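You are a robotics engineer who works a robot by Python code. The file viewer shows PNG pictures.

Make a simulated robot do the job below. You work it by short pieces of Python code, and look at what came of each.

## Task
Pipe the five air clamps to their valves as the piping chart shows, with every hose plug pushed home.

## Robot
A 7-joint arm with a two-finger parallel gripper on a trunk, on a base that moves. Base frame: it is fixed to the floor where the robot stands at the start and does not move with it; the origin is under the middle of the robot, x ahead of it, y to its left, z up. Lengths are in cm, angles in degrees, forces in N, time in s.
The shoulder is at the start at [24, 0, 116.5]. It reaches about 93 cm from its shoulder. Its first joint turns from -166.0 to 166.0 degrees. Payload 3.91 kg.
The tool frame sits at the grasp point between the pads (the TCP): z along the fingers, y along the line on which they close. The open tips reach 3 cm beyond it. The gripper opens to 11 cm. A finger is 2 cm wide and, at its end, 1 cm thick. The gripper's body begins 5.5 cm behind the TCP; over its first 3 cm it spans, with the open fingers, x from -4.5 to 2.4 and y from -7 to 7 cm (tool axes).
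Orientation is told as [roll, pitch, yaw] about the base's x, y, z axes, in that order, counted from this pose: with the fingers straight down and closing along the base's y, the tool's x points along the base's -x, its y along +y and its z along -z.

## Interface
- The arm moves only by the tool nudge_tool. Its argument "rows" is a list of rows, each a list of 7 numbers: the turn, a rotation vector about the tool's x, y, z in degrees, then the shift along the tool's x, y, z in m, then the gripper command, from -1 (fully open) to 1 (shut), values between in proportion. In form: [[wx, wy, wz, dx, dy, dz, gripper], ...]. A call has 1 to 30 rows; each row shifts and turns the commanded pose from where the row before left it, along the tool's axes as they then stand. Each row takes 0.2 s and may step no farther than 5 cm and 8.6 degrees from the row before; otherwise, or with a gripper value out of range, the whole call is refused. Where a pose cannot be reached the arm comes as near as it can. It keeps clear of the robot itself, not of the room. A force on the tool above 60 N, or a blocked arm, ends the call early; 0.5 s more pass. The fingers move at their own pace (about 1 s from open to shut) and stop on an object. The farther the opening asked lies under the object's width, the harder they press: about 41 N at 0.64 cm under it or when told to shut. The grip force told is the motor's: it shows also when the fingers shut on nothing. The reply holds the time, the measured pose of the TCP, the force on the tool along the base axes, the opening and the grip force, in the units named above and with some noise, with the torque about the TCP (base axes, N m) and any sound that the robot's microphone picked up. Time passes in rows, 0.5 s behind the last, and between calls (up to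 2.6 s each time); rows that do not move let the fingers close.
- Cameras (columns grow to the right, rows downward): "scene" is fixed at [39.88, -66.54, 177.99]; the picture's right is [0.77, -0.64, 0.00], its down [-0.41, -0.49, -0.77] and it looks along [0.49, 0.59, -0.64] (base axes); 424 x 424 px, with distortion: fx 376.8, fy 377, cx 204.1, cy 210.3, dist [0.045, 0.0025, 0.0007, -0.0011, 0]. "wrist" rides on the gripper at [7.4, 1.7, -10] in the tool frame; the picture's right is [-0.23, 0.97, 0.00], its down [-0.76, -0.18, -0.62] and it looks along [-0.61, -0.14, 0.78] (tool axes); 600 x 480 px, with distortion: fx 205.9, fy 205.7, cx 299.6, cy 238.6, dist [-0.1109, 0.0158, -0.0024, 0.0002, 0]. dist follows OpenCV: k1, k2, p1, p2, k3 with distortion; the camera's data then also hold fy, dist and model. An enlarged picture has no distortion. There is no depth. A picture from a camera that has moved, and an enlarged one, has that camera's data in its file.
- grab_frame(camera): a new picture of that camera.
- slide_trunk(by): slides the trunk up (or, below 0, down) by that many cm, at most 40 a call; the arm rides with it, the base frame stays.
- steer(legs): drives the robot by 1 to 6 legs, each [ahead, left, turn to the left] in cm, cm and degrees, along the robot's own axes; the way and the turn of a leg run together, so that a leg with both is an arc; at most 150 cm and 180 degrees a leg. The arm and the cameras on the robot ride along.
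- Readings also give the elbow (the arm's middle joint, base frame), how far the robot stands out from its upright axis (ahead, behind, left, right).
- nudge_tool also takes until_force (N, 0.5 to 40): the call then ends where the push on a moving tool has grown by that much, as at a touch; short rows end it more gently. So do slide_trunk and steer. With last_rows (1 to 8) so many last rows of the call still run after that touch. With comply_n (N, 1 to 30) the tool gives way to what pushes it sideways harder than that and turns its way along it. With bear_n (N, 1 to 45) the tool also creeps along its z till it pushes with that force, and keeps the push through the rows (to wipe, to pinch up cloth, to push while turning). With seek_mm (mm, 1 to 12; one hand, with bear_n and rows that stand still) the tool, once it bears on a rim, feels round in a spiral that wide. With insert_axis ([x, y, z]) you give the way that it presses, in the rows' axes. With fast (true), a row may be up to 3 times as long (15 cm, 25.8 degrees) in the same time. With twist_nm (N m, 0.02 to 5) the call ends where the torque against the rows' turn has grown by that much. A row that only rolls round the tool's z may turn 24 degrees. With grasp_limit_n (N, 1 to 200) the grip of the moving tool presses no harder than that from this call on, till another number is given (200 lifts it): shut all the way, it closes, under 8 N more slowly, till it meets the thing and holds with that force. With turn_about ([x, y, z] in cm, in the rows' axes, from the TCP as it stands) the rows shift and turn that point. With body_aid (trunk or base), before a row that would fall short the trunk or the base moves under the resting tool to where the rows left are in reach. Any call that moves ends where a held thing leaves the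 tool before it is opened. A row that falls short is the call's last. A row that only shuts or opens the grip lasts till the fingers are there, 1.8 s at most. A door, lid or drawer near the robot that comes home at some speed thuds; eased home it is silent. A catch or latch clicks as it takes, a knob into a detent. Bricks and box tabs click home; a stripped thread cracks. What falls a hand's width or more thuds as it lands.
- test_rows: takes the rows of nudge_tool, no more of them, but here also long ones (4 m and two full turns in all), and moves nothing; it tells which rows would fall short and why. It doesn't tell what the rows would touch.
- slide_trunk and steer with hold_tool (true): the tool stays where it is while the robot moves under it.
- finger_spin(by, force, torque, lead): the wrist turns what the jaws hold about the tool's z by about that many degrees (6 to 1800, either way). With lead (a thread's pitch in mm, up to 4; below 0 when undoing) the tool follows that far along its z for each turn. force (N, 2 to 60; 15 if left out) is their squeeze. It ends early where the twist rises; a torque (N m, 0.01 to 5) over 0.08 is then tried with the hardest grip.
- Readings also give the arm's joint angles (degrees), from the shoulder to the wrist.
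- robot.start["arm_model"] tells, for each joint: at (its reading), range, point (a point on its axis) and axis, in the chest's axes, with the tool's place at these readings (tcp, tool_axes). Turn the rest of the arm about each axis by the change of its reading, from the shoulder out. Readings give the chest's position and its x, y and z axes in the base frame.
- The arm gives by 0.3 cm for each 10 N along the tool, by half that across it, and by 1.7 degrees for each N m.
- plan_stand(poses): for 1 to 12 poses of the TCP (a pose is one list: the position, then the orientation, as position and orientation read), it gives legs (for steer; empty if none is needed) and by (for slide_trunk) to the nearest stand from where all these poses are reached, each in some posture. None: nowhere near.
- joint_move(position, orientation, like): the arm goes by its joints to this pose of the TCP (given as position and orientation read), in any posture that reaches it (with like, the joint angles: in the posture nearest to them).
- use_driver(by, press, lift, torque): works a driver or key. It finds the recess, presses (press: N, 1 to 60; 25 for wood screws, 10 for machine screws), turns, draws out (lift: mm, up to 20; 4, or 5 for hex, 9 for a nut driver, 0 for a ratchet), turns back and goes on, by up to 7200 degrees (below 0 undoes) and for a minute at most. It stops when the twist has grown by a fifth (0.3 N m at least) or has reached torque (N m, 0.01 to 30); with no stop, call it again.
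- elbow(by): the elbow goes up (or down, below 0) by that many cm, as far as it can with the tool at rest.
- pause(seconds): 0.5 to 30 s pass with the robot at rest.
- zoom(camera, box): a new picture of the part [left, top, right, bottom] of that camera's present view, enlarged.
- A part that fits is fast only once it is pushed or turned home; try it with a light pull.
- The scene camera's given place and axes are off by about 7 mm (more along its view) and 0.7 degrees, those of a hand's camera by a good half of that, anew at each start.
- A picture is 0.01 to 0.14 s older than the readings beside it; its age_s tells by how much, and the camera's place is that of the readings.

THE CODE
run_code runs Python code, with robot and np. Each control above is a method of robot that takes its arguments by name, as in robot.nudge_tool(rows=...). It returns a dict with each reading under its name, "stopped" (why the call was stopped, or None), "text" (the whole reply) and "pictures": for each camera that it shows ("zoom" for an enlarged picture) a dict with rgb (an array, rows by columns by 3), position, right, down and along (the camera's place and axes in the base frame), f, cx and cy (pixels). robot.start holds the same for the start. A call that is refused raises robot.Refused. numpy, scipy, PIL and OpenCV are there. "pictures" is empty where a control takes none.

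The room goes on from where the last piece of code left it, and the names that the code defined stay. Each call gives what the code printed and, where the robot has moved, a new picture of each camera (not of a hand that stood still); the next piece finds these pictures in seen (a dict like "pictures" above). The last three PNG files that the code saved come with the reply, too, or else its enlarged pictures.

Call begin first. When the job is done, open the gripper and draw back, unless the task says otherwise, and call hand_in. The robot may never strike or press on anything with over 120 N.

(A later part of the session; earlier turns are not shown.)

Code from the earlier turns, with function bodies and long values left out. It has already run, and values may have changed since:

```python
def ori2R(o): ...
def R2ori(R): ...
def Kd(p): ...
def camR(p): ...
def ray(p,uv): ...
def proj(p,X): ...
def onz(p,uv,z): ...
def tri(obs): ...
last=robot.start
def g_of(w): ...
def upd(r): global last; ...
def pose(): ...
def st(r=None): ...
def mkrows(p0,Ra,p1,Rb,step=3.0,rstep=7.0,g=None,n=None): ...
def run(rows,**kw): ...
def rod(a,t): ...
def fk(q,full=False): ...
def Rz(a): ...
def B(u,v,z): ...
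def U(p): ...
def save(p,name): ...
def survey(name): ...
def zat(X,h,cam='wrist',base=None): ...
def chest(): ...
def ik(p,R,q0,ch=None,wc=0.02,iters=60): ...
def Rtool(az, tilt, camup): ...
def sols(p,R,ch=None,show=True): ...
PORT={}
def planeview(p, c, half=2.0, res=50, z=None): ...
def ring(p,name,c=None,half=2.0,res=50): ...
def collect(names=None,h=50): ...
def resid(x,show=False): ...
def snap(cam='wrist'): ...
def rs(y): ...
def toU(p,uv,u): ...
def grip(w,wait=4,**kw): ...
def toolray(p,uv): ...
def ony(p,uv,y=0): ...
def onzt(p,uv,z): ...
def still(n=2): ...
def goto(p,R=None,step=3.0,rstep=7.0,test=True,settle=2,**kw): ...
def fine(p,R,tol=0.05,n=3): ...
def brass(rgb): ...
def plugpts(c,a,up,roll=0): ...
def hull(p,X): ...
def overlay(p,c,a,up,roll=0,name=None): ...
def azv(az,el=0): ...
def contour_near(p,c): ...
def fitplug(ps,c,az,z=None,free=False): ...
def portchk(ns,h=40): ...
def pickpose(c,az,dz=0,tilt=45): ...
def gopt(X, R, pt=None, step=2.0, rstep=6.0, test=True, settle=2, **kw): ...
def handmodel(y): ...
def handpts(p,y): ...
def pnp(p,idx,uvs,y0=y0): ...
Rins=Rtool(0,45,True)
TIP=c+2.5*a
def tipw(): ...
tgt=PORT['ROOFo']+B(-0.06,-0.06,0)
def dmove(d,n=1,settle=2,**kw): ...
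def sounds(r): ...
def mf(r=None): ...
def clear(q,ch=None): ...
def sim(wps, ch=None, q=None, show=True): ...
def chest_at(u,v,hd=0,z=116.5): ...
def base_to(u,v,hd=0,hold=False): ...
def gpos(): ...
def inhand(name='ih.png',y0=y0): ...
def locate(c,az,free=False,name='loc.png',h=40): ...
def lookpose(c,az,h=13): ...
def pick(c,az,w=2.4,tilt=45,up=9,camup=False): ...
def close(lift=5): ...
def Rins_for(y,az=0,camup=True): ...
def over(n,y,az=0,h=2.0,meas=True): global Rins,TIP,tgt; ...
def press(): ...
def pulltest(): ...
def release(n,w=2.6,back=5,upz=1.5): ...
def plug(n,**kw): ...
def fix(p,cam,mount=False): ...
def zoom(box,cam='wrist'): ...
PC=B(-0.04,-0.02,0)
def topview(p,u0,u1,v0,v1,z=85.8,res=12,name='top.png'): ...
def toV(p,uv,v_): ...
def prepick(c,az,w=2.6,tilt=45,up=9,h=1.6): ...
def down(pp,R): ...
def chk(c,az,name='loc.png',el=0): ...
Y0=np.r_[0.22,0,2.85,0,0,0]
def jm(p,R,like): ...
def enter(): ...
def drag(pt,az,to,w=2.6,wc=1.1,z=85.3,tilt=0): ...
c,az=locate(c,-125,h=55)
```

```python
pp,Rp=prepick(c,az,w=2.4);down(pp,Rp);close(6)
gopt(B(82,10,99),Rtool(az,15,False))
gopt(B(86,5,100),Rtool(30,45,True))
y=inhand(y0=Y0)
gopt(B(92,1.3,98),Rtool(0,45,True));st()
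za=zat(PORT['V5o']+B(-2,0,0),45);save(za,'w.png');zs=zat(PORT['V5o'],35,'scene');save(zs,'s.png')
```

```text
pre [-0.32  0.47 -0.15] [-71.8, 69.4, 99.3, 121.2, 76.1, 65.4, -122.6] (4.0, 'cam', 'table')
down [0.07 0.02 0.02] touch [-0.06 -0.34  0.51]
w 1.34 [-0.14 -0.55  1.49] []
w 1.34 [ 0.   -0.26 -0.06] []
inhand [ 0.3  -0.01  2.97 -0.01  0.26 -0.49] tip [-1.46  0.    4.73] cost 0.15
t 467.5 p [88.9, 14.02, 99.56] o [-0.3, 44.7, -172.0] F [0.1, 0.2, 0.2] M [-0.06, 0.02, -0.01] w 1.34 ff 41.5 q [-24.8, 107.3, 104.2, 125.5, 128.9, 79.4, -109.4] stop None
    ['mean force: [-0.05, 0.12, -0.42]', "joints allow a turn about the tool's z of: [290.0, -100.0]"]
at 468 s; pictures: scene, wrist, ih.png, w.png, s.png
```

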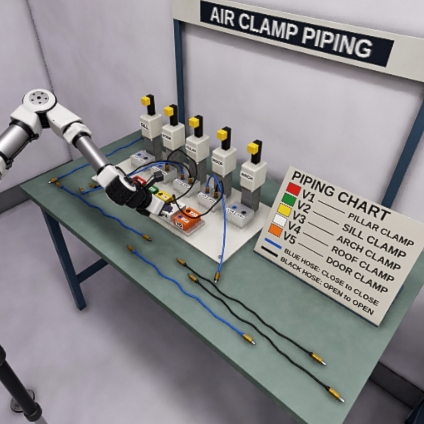

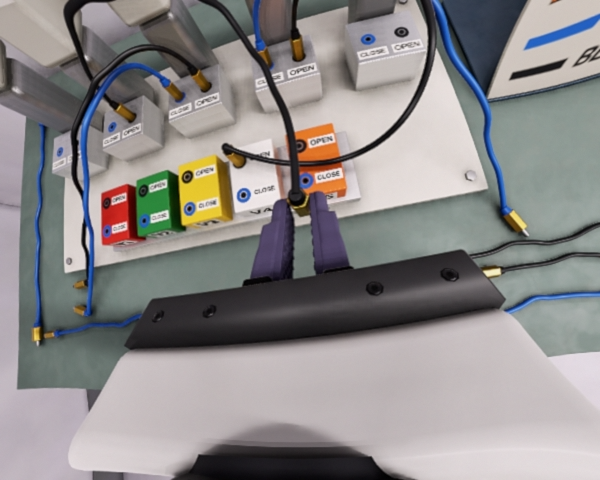

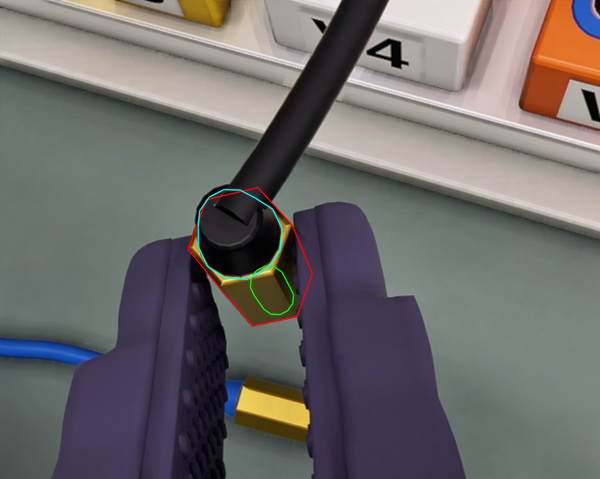

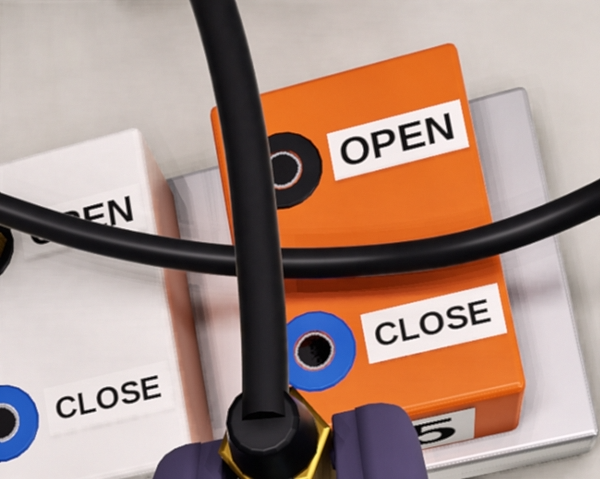

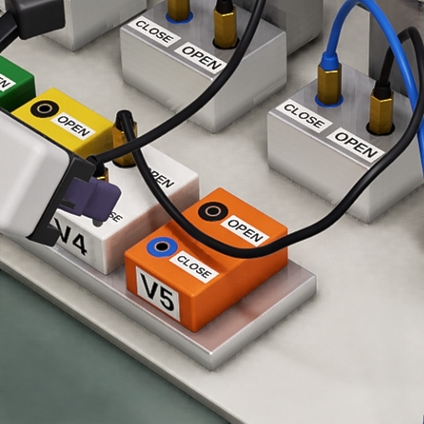

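```python
def tripoly(p,uv,q,poly):
    poly=np.array(poly,float);best=None
    for a_,b_ in zip(poly,poly[1:]):
        for t in np.linspace(0,1,12):
            X,e=tri([(p,uv),(q,tuple(a_+(b_-a_)*t))])
            if best is None or e[0]<best[1]:best=(U(X),e[0])
    return best
poly=[(135,145),(150,180),(170,210),(185,226),(200,238),(220,247),(245,252),(270,246),(300,234)]
for uv in[(200,255),(300,262),(400,259)]:print(tripoly(za,uv,zs,poly))
```

```text
(array([99.76,  3.56, 90.23]), 0.026435153651648054)
(array([97.29,  1.15, 93.62]), 0.0011400429246878666)
(array([97.33, -0.69, 92.74]), 9.409418462108738e-05)
at 468 s; pictures: none, as the robot has not moved
```

```python
def sweep(n,y,az=0,frm=(-6,0),h=0.7):
    global TIP,Rins,tgt
    c_,a_=handmodel(y);TIP=c_+2.5*a_;Rins=Rins_for(y,az);tgt=PORT[n]+PC
    gopt(tgt+B(*frm,h+2),Rins,TIP);gopt(tgt+B(*frm,h),Rins,TIP,step=1);gopt(tgt+B(0,0,h),Rins,TIP,step=0.7)
    print('over',n,U(tipw()-tgt),U(mf()),last['joint angles'],clear(last['joint angles']))
sweep('V5o',y)
save(zoom([230,130,400,270]),'w.png');save(zat(PORT['V5o'],35,'scene'),'s.png')
```

```text
over V5o [-0.06 -0.02  0.78] [-0.34 -0.13 -0.33] [-21.9, 102.8, 109.3, 110.0, 132.2, 70.6, -101.7] (7.0, 'body', 'valves')
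at 472 s; pictures: scene, wrist, w.png, s.png
```

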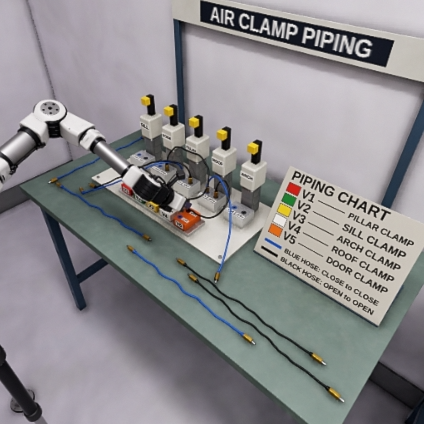

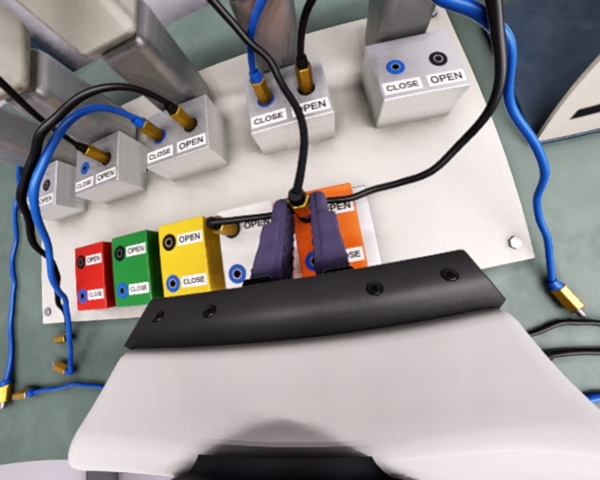

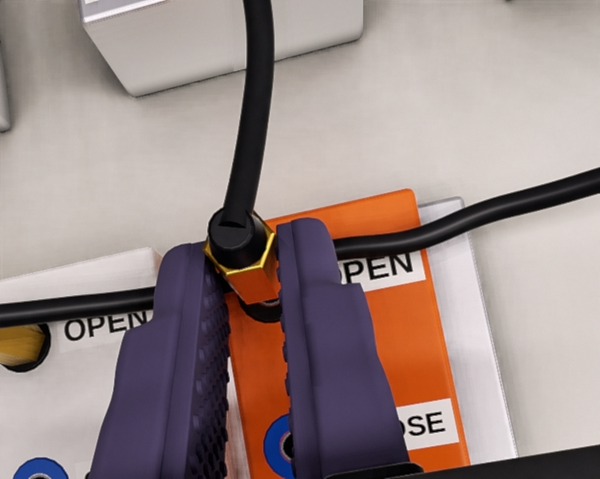

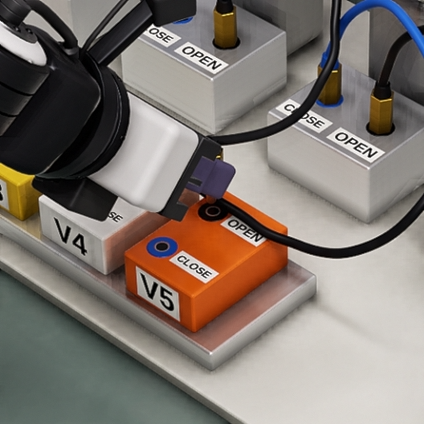

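```python
zw=zoom([230,130,400,270])
for z_ in(91.5,92,92.5,93,93.5):print(z_,U(onz(zw,(245,274),z_)-tipw())[:2])
ok=enter();save(zoom([230,130,400,270]),'w.png');print(ok,U(tipw()-tgt),U(mf()))
```

```text
91.5 [0.47 0.47]
92 [0.32 0.4 ]
92.5 [0.18 0.34]
93 [0.04 0.27]
93.5 [-0.1   0.21]
enter from [0.   0.01 0.48] to [ 0.02  0.07 -0.45] [1.33 1.39 0.08] []
True [ 0.02  0.07 -0.45] [1.33 1.39 0.08]
at 479 s; pictures: scene, wrist, w.png
```

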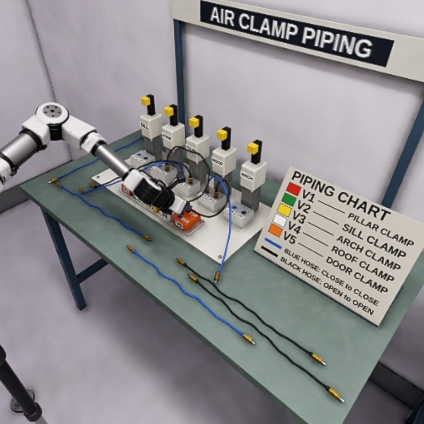

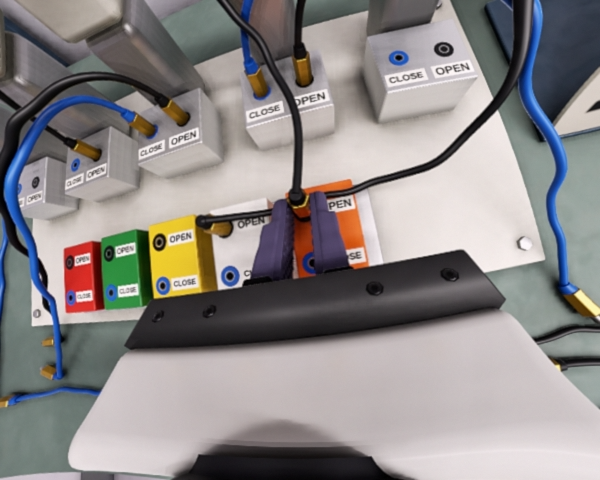

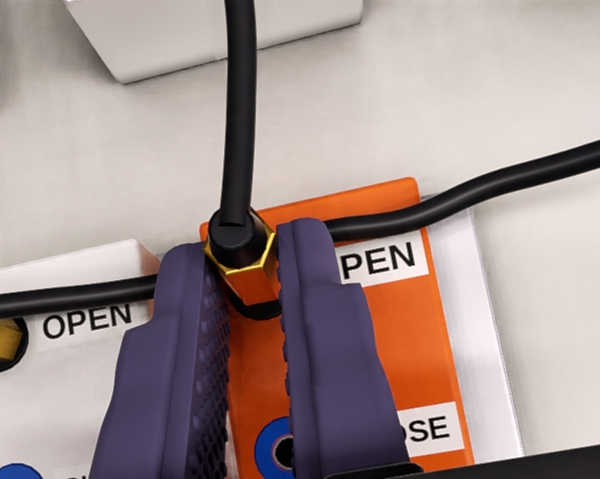

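```python
dmove([0,0,0.9],n=4,settle=2);print(U(tipw()-tgt),U(mf()))
gopt(tgt+B(0,0,0.35),Rins,TIP,step=0.7)
gopt(tgt+B(4.2,0,0.3),Rins,TIP,step=0.7);print(U(mf()))
gopt(tgt+B(4.2,0,-0.8),Rins,TIP,step=0.5);print(U(mf()))
gopt(tgt+B(3.0,0,0.6),Rins,TIP,step=0.7)
gopt(tgt+B(0,0,0.7),Rins,TIP,step=0.7)
save(zoom([230,130,400,270]),'w.png');save(zat(PORT['V5o'],35,'scene'),'s.png')
```

```text
[-0.07 -0.08  0.47] [-0.42  0.13 -0.27]
[ 0.1  -0.09 -0.39]
[-0.37 -0.04 -0.54]
at 487 s; pictures: scene, wrist, w.png, s.png
```

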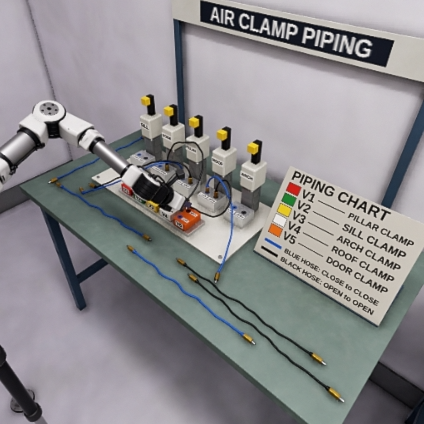

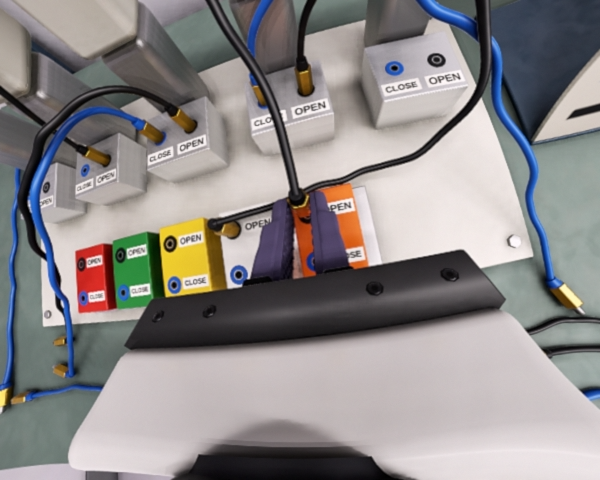

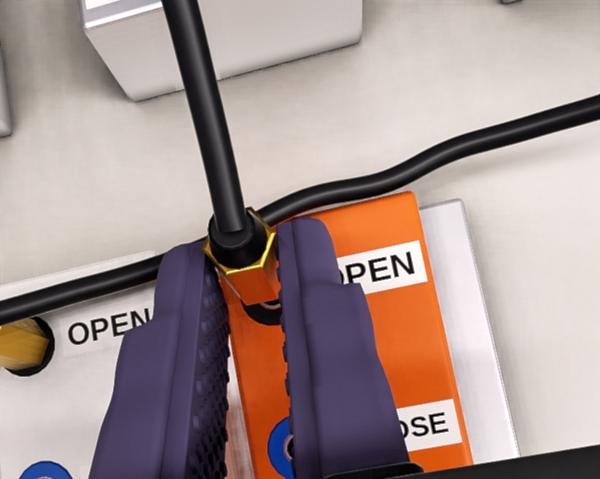

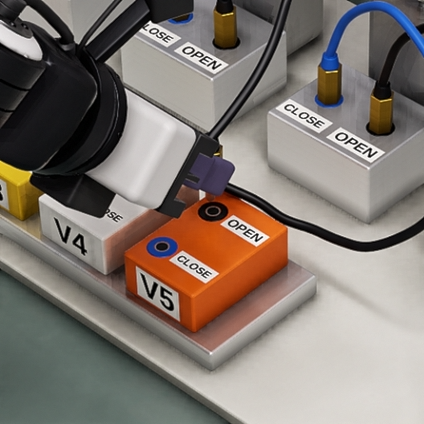

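```python
if plug('V5o',upz=2):
    gopt(B(88,8,106),Rtool(0,30,True))
    save(zat(B(104,15,92),60,'scene'),'s.png')
    base_to(20,38)
    c=B(81.8,54.7,85.82)
    gopt(*lookpose(c,90));c,az=locate(c,90)
```

```text
enter from [0.06 0.02 0.7 ] to [ 0.12  0.06 -0.51] [-0.4   0.12 -0.68] []
SOUND ['heard: snap']
press [(-0.52, 2.5), (-0.59, 3.9), (-0.65, 7.0), (-0.75, 9.8), (-0.79, 11.6), (-1.2, 10.6)] [ 0.47 -0.43 10.64]
seat -1.27 at 9.5 pull [-0.84 -0.65 -5.36] rise 0.04 [] OK
released V5o [-0.16 -0.11  0.27] []
base [20.29 37.43] 1.4
plug [81.59 54.51 85.82] az 93.9 el 0 roll 11 err 0.006
at 516 s; pictures: scene, wrist, rel.png, s.png, loc.png
```

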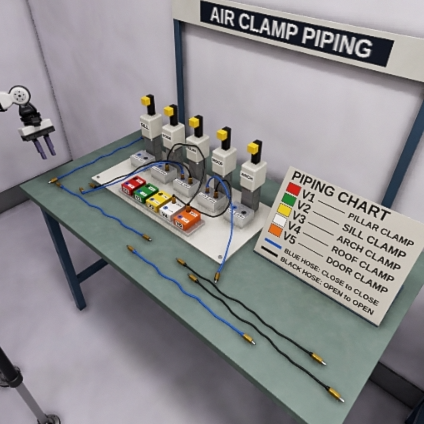

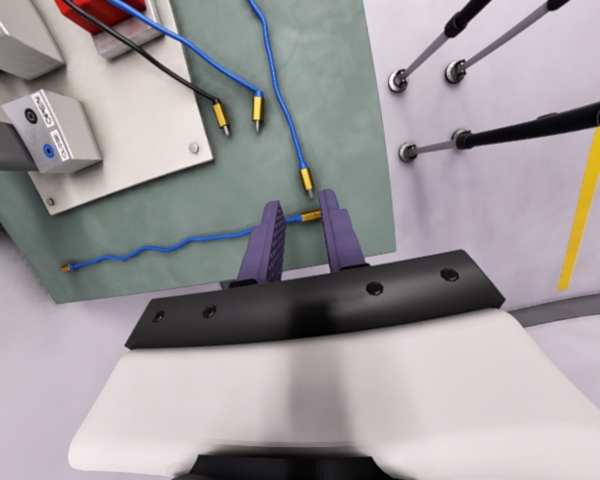

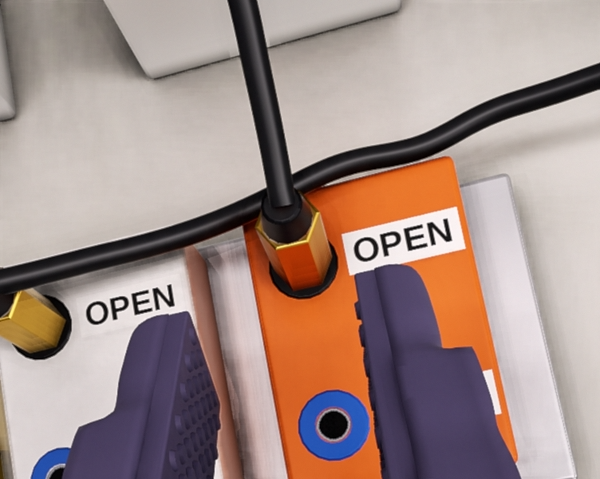

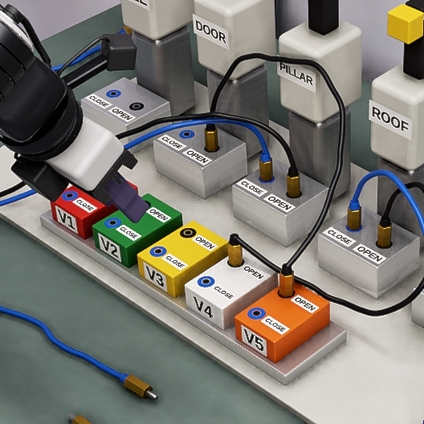

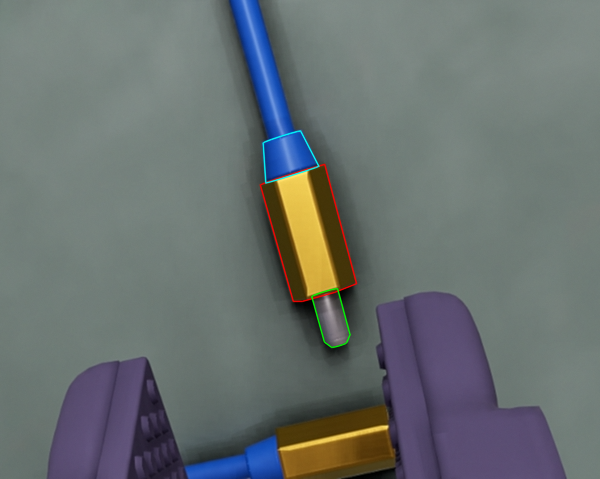

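```python
pp,Rp=pick(c,az);close(6)
gopt(B(82,46,101),Rtool(90,20,False))
gopt(B(86,40,106),Rtool(-90,45,True))
y=inhand(y0=Y0)
gopt(B(101,33,106),Rtool(-25,45,True))
gopt(B(112,30,103),Rtool(-15,45,True));print(clear(last['joint angles']))
y=over('DOORc',y,az=-15,h=3,meas=False)
save(zat(B(104,22,92),55,'scene'),'s.png')
```

```text
down [-0.04 -0.16 -0.12] touch [-0.34  0.16  0.14]
w 1.34 [-0.23  0.07 -0.04] []
w 1.34 [-0.26 -0.12 -0.09] []
inhand [ 0.19  0.01  2.81  0.11  0.23 -0.72] tip [-1.58  0.02  4.59] cost 0.15
(4.3, 'cam', 'top1')
over DOORc [-0.1   0.04  3.15] [-0.11 -0.   -0.37] [-41.5, 88.0, 93.8, 95.8, 125.6, 53.2, -50.1] (2.7, 'cam', 'top1')
at 543 s; pictures: scene, wrist, ih.png, s.png
```

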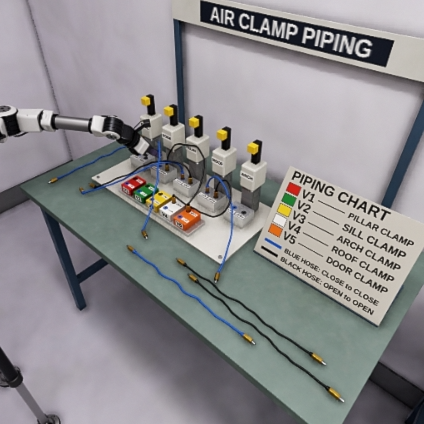

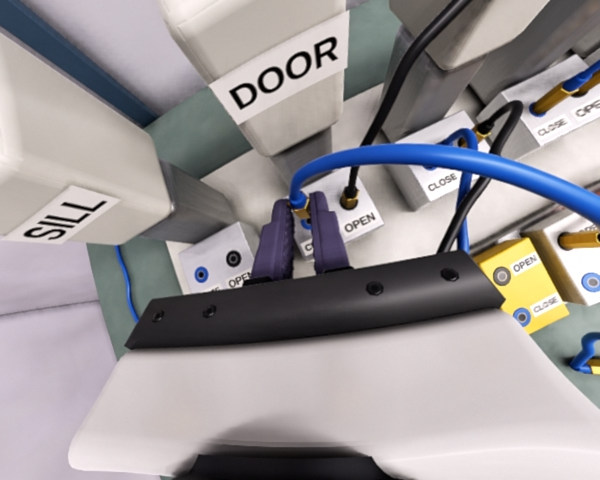

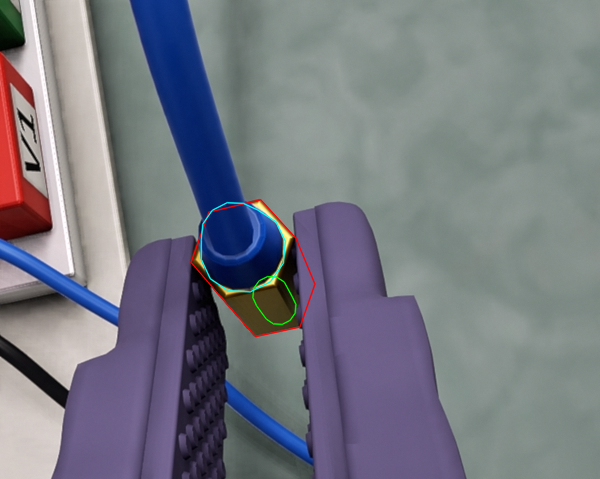

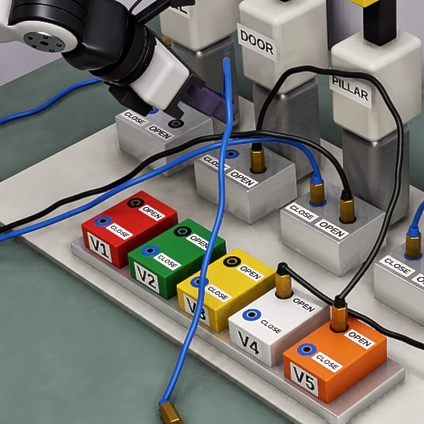

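```python
if plug('DOORc',w=2.4,upz=2.5):
    gopt(B(100,32,111),Rtool(-10,35,True))
    gopt(B(86,26,110),Rtool(0,20,True))
    base_to(19,22)
    c=B(84.5,7,85.82)
    gopt(*lookpose(c,-140,h=15));c,az=locate(c,-110,h=55)
```

```text
enter from [-0.09 -0.27  0.5 ] to [-0.09 -0.23  0.16] [0.04 0.14 0.16] []
NOT IN HOLE
at 555 s; pictures: scene, wrist, ih.png
```

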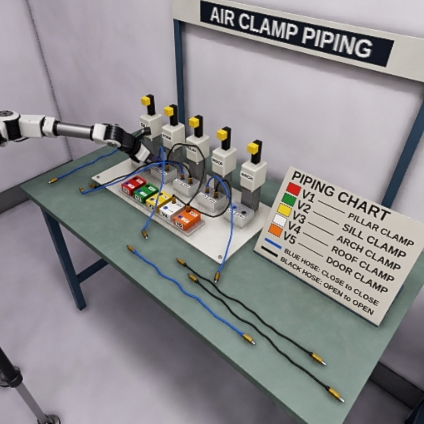

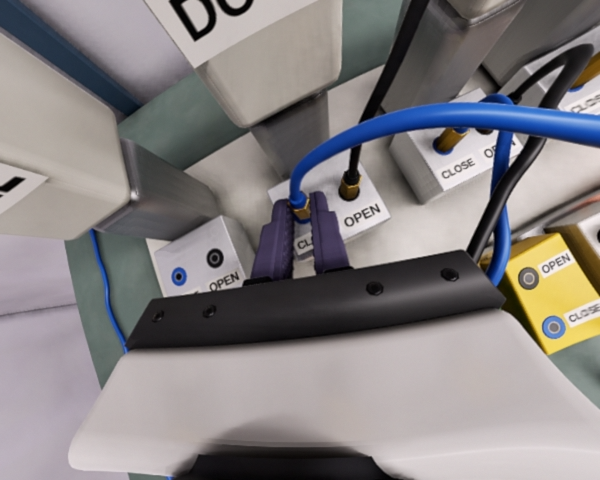

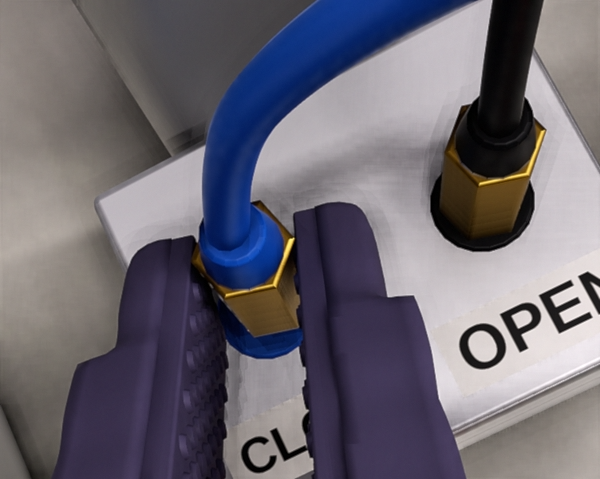

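```python
def enter():
    print('start',U(tipw()-tgt),U(mf()))
    if tipw()[2]-tgt[2]<0.35: dmove([0,0,0.5+max(0,mf()[2])*0.07],n=2,settle=3)
    goto(tgt+[0,0,0.6]-Rins@TIP,Rins,settle=3)
    for i in range(6):
        e=tipw()-tgt
        if np.hypot(*e[:2])<0.09:break
        dmove([-0.7*e[0],-0.7*e[1],0.5*(0.6-e[2])],settle=3)
    e0=U(tipw()-tgt)
    p0,Ra=pose();r=run(mkrows(p0,Ra,p0+[0,0,-2.0],Ra,step=0.1),until_force=5);run(still(3))
    d=U(tipw()-tgt);print('enter from',e0,'to',d,U(mf()),sounds(r))
    for i in range(6):
        if U(tipw()-tgt)[2]<-0.42 or mf()[2]>6:break
        f=mf();dmove([np.clip(f[0]*0.025,-.08,.08),np.clip(f[1]*0.025,-.08,.08),-0.12],settle=3)
    return U(tipw()-tgt)[2]<-0.38
if plug('DOORc',w=2.4,upz=2.5):
    gopt(B(100,32,111),Rtool(-10,35,True))
    gopt(B(86,26,110),Rtool(0,20,True))
    base_to(19,22)
    c=B(84.5,7,85.82)
    gopt(*lookpose(c,-140,h=15));c,az=locate(c,-110,h=55)
```

```text
start [-0.09 -0.19  0.08] [0.35 0.26 7.15]
enter from [-0.01 -0.07  0.49] to [-0.03  0.01 -0.07] [ 0.04 -0.41 -1.5 ] []
SOUND ['heard: snap']
press [(-0.62, 5.2), (-0.75, 8.1), (-0.78, 10.9), (-0.79, 12.6), (-1.22, 10.0)] [ 1.04 -0.21 10.02]
seat -1.22 at 11.36 pull [-0.85  0.55 -4.89] rise 0.13 [] OK
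released DOORc [-0.3  -0.12 -0.07] []
base [19.15 22.61] 1.6
plug [85.9   7.97 85.82] az -110.6 el 0 roll 11 err 0.008
at 586 s; pictures: scene, wrist, rel.png, loc.png
```

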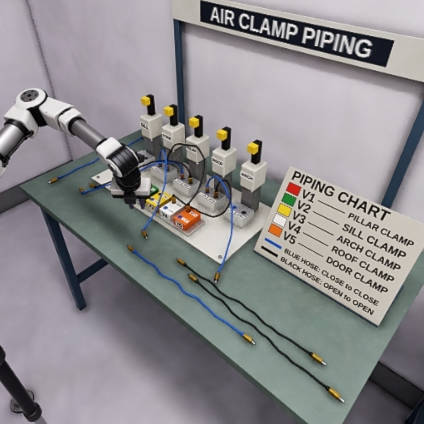

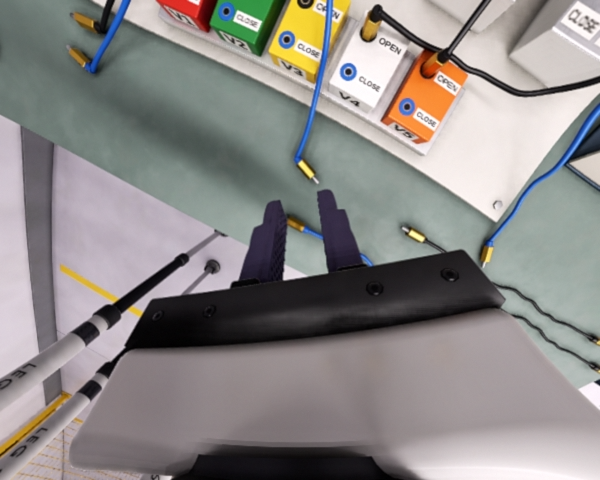

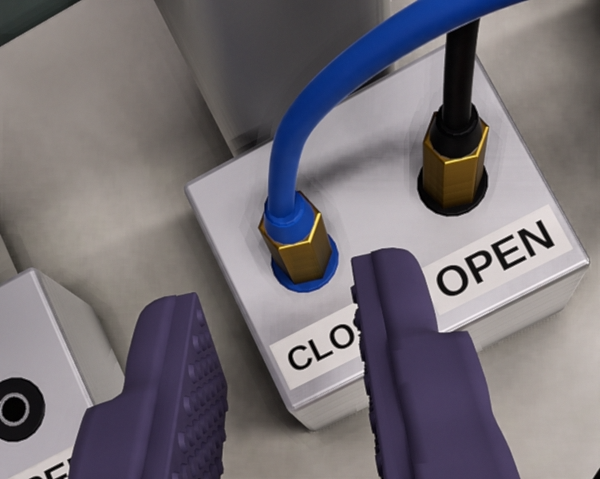

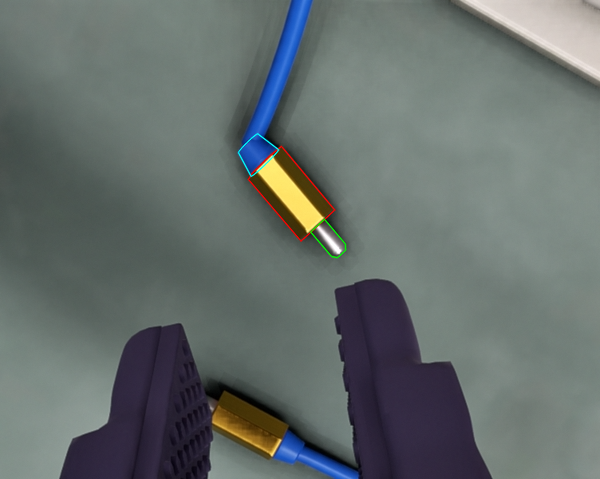

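```python
pp,Rp=prepick(c,-104,w=2.6);chk(c,az)
down(pp,Rp);close(6)
gopt(B(85,6,99),Rtool(-104,15,False))
gopt(B(86,1,100),Rtool(30,45,True))
y=inhand(y0=Y0)
gopt(B(92,0,98),Rtool(0,45,True))
y=over('V5c',y,az=0,h=2,meas=False)
save(zat(B(104,15,92),60,'scene'),'s.png')
```

```text
pre [-0.06  0.23 -0.37] [-55.9, 66.2, 91.9, 106.8, 75.2, 69.9, -119.6] (1.0, 'cam', 'valves')
down [ 0.12 -0.01  0.21] touch [-0.26  0.09 -0.25]
w 1.36 [-0.16 -0.43  0.3 ] []
w 1.36 [ 0.02 -0.37 -0.29] []
inhand [ 0.31  0.01  2.99  0.61  0.34 -0.79] tip [-1.44  0.02  4.78] cost 0.24
over V5c [-0.12 -0.16  1.67] [ 0.13 -0.06 -0.02] [-23.1, 104.3, 107.6, 117.2, 131.2, 74.1, -105.2] (10.7, 'body', 'valves')
at 609 s; pictures: scene, wrist, loc.png, ih.png, s.png
```

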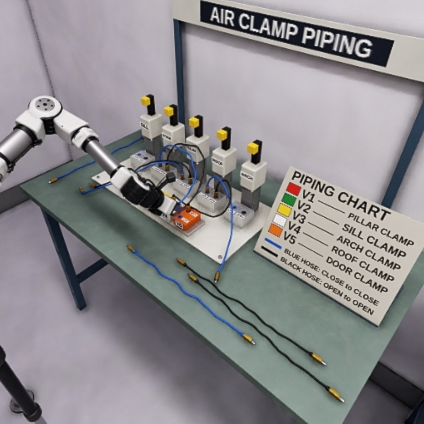

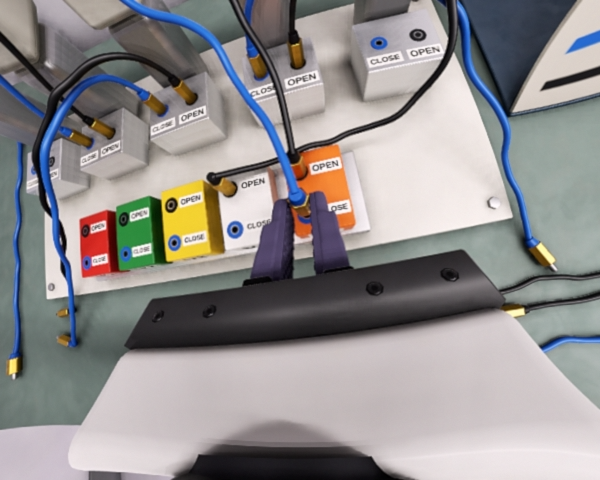

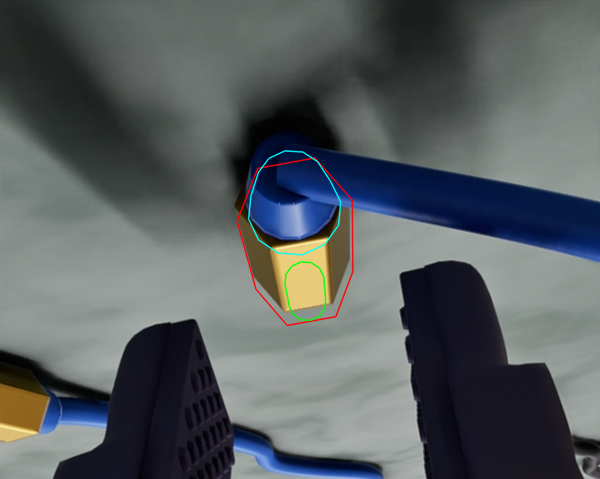

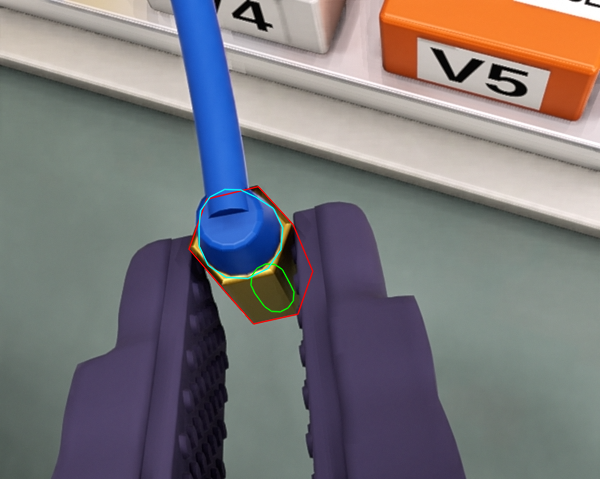

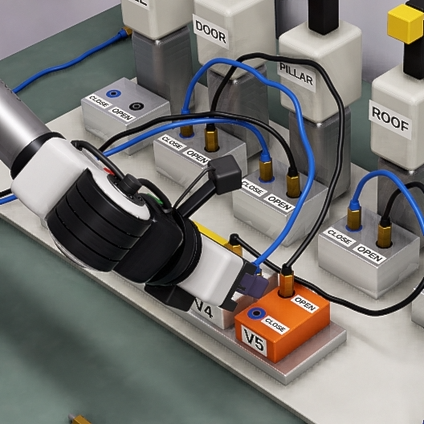

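```python
if plug('V5c',upz=2):
    gopt(B(86,0,106),Rtool(0,25,True))
    base_to(20,2)
    c=B(88.3,-23,85.82)
    gopt(*lookpose(c,-160,h=15));c,az=locate(c,-150,h=55)
    topview(zoom([120,0,480,270]),78,118,-45,5)
```

```text
start [-0.12 -0.16  1.67] [ 0.13 -0.06 -0.02]
enter from [0.03 0.02 0.74] to [-0.08  0.11 -0.17] [ 0.89 -0.59 -1.29] []
SOUND ['heard: snap']
press [(-0.61, 6.4), (-0.65, 9.1), (-0.65, 10.6), (-0.74, 13.2), (-0.96, 9.7)] [-0.99 -0.15  9.69]
seat -1.07 at 11.26 pull [-0.91 -0.   -5.99] rise -0.12 [] OK
released V5c [ 0.07 -0.17  0.07] []
base [19.42  2.02] 1.5
plug [ 88.63 -23.09  85.82] az -151.4 el 0 roll 9 err 0.009
at 635 s; pictures: scene, wrist, rel.png, loc.png, top.png
```

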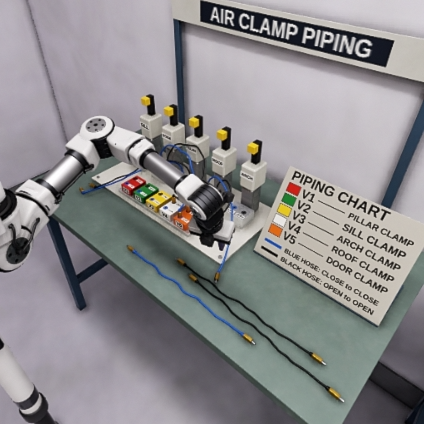

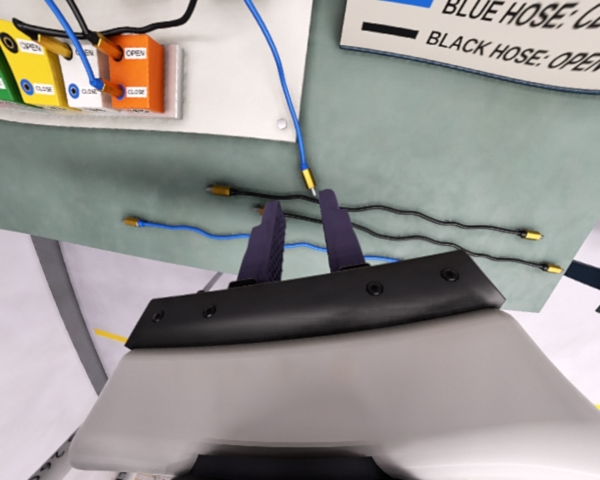

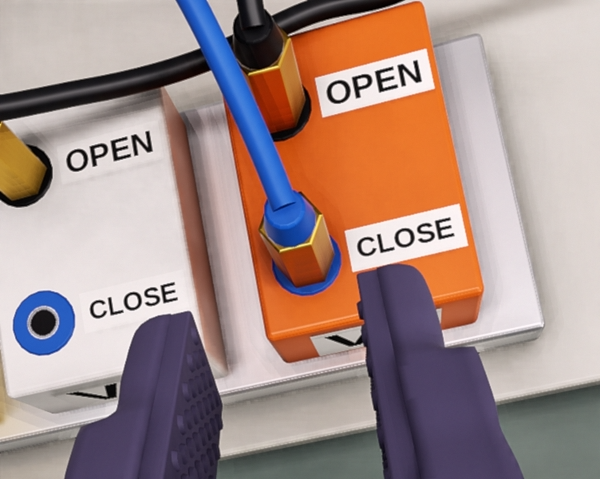

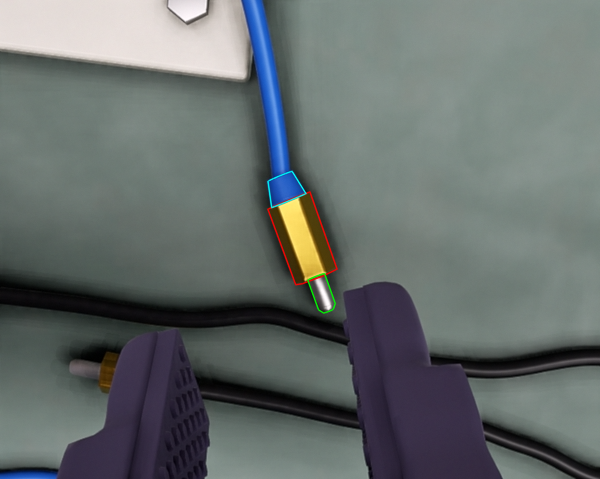

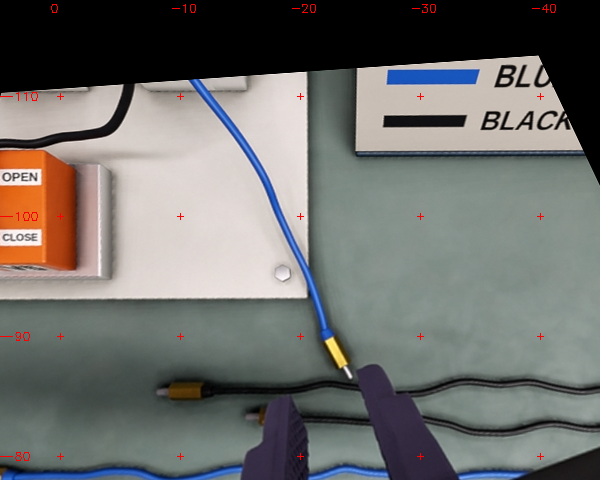

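```python
base_to(20,-8)
pp,Rp=prepick(c,-139,w=2.9,h=1.3);p=chk(c,az)
save(zat(B(100,-10,92),60,'scene'),'s.png')
```

```text
base [19.28 -7.53] 1.9
pre [0.04 0.12 0.15] [-35.0, 72.6, 89.5, 81.0, 62.5, 91.4, -85.4] (3.3, 'cam', 'table')
at 645 s; pictures: scene, wrist, loc.png, s.png
```

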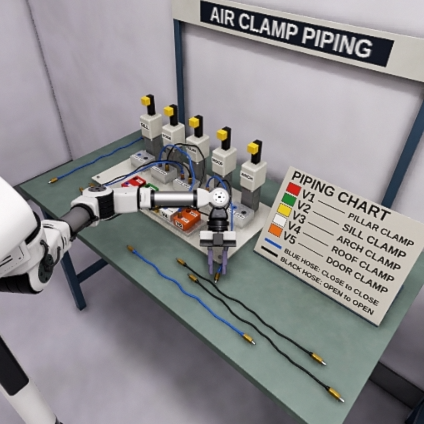

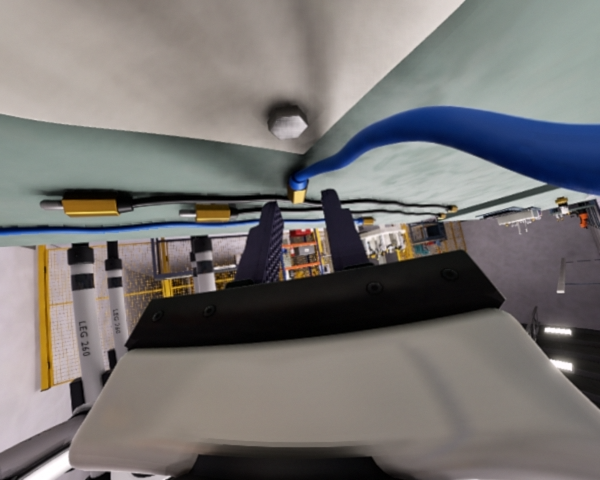

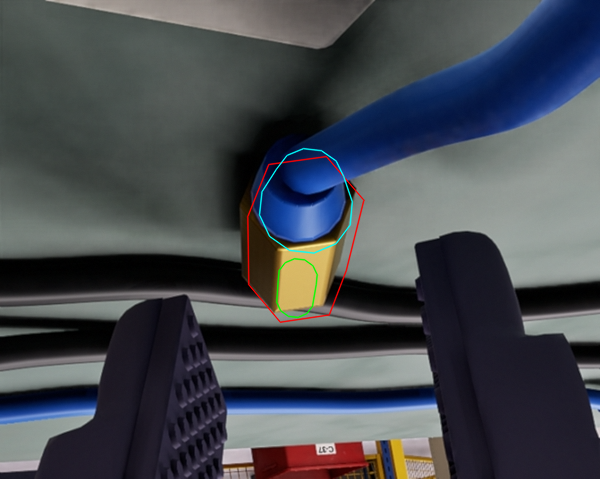

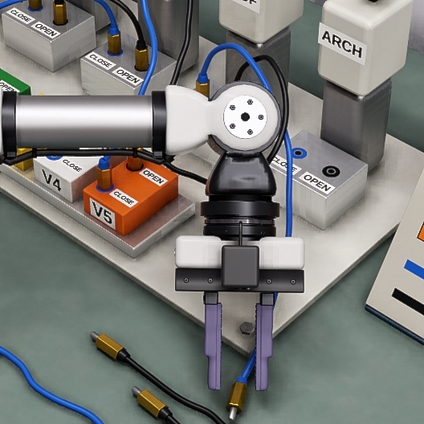

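```python
down(pp,Rp);close(6)
gopt(B(87,-20,99),Rtool(-139,15,False))
gopt(B(86,-12,101),Rtool(15,45,True))
y=inhand(y0=Y0)
gopt(B(89,7,99),Rtool(0,45,True))
y=over('V4c',y,az=0,h=2,meas=False)
save(zat(B(104,0,92),60,'scene'),'s.png')
```

```text
down [ 0.08  0.03 -0.11] touch [0.24 0.14 0.53]
w 1.35 [ 0.26 -0.66 -0.14] []
w 1.35 [-0.14 -0.23 -0.08] []
inhand [ 0.25 -0.02  2.8   0.18  0.51 -1.03] tip [-1.51  0.    4.57] cost 0.23
over V4c [ 0.09 -0.14  1.88] [ 0.42 -0.18 -0.49] [-79.6, 103.0, 106.0, 123.5, 131.0, 41.4, -65.9] (8.4, 'body', 'plugV5c')
at 659 s; pictures: scene, wrist, ih.png, s.png
```

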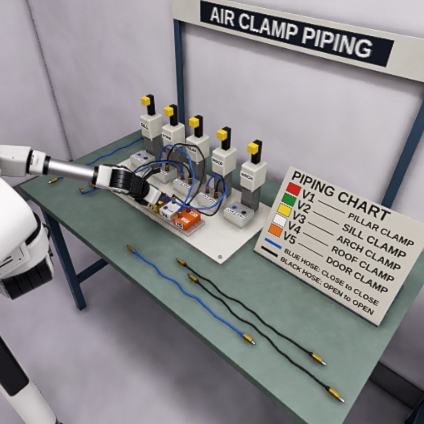

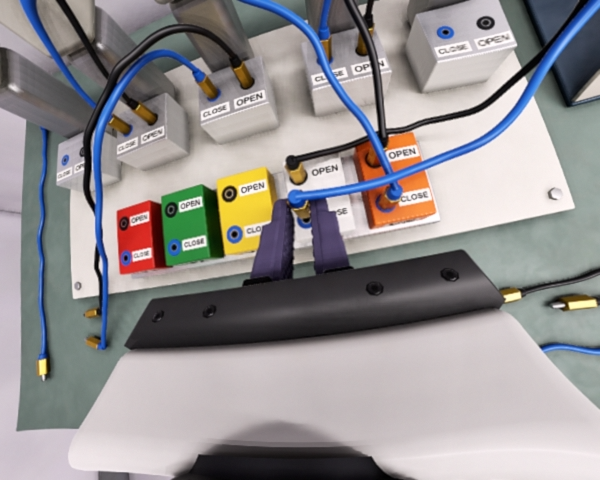

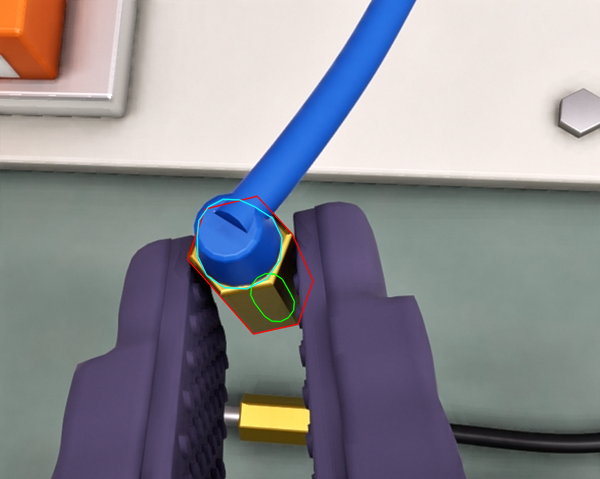

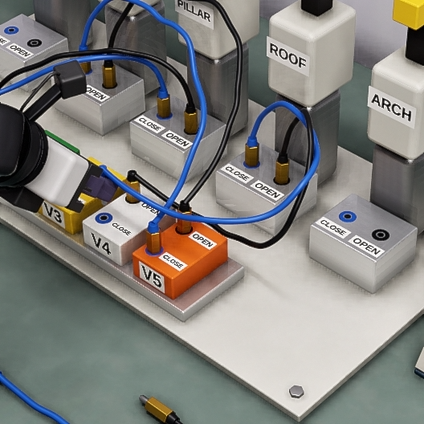

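```python
if plug('V4c',upz=2):
    gopt(B(86,4,106),Rtool(0,25,True))
    save(zat(B(104,0,92),60,'scene'),'s.png')
    base_to(20,-18)
    c=B(85.4,-10.7,85.82)
    gopt(*lookpose(c,90,h=14));c,az=locate(c,90,h=45)
```

```text
start [ 0.09 -0.14  1.88] [ 0.42 -0.18 -0.49]
enter from [ 0.02 -0.02  0.54] to [ 0.01  0.07 -0.47] [2.86 1.59 0.49] []
SOUND ['heard: snap']
press [(-0.52, 3.8), (-0.77, 4.3), (-0.75, 8.3), (-0.8, 10.7), (-0.99, 12.9), (-1.26, 9.8)] [-1.53 -0.07  9.79]
seat -1.24 at 12.22 pull [-0.93 -0.19 -5.82] rise -0.04 [] OK
released V4c [-0.5   0.2  -0.09] []
base [ 19.9  -18.34] 1.7
plug [ 85.37 -10.65  85.82] az 90.6 el 0 roll 11 err 0.008
at 687 s; pictures: scene, wrist, rel.png, s.png, loc.png
```

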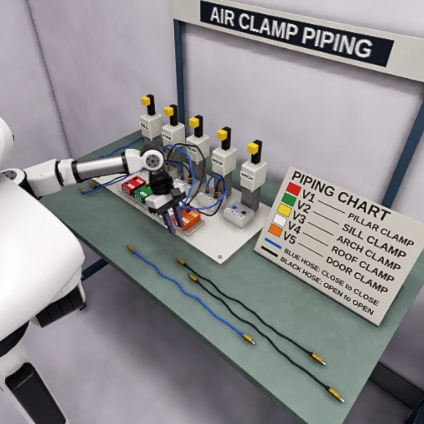

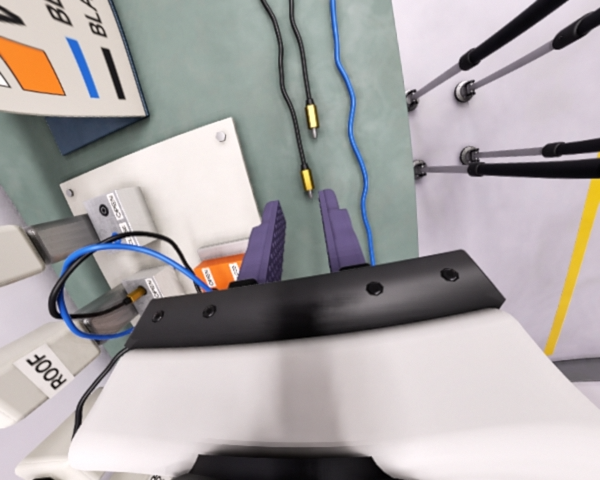

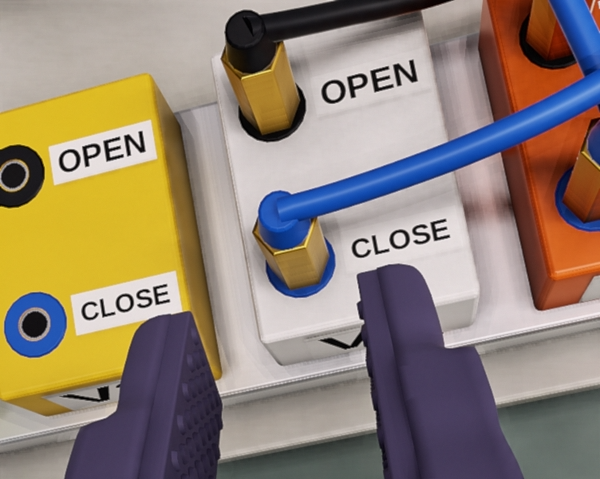

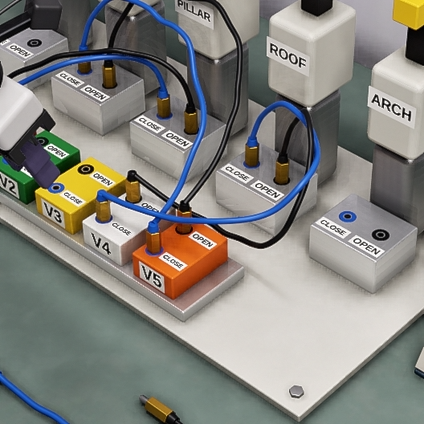

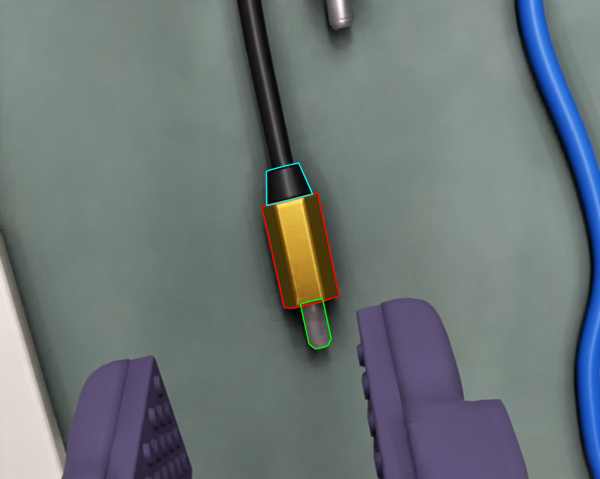

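```python
pp,Rp=pick(c,az);close(6)
gopt(B(85,-8,99),Rtool(90,20,False))
gopt(B(85,-5,100),Rtool(-90,45,True))
y=inhand(y0=Y0)
gopt(B(100,-13,102),Rtool(-20,45,True))
gopt(B(110,-14,99),Rtool(0,45,True));print(clear(last['joint angles']))
y=over('ARCHo',y,az=0,h=2.5,meas=False)
```

```text
down [ 0.13  0.04 -0.06] touch [0.18 0.26 0.14]
w 1.35 [0.15 0.24 0.21] []
w 1.35 [-0.13 -0.27 -0.39] []
inhand [ 0.27 -0.02  2.8   0.01 -0.64  0.14] tip [-1.5  -0.05  4.56] cost 0.26
(6.1, 'cam', 'top4')
over ARCHo [-0.04 -0.1   2.45] [ 0.17 -0.13 -0.25] [-50.8, 89.5, 96.6, 96.8, 128.6, 53.9, -58.9] (2.8, 'cam', 'top4')
at 711 s; pictures: scene, wrist, ih.png
```

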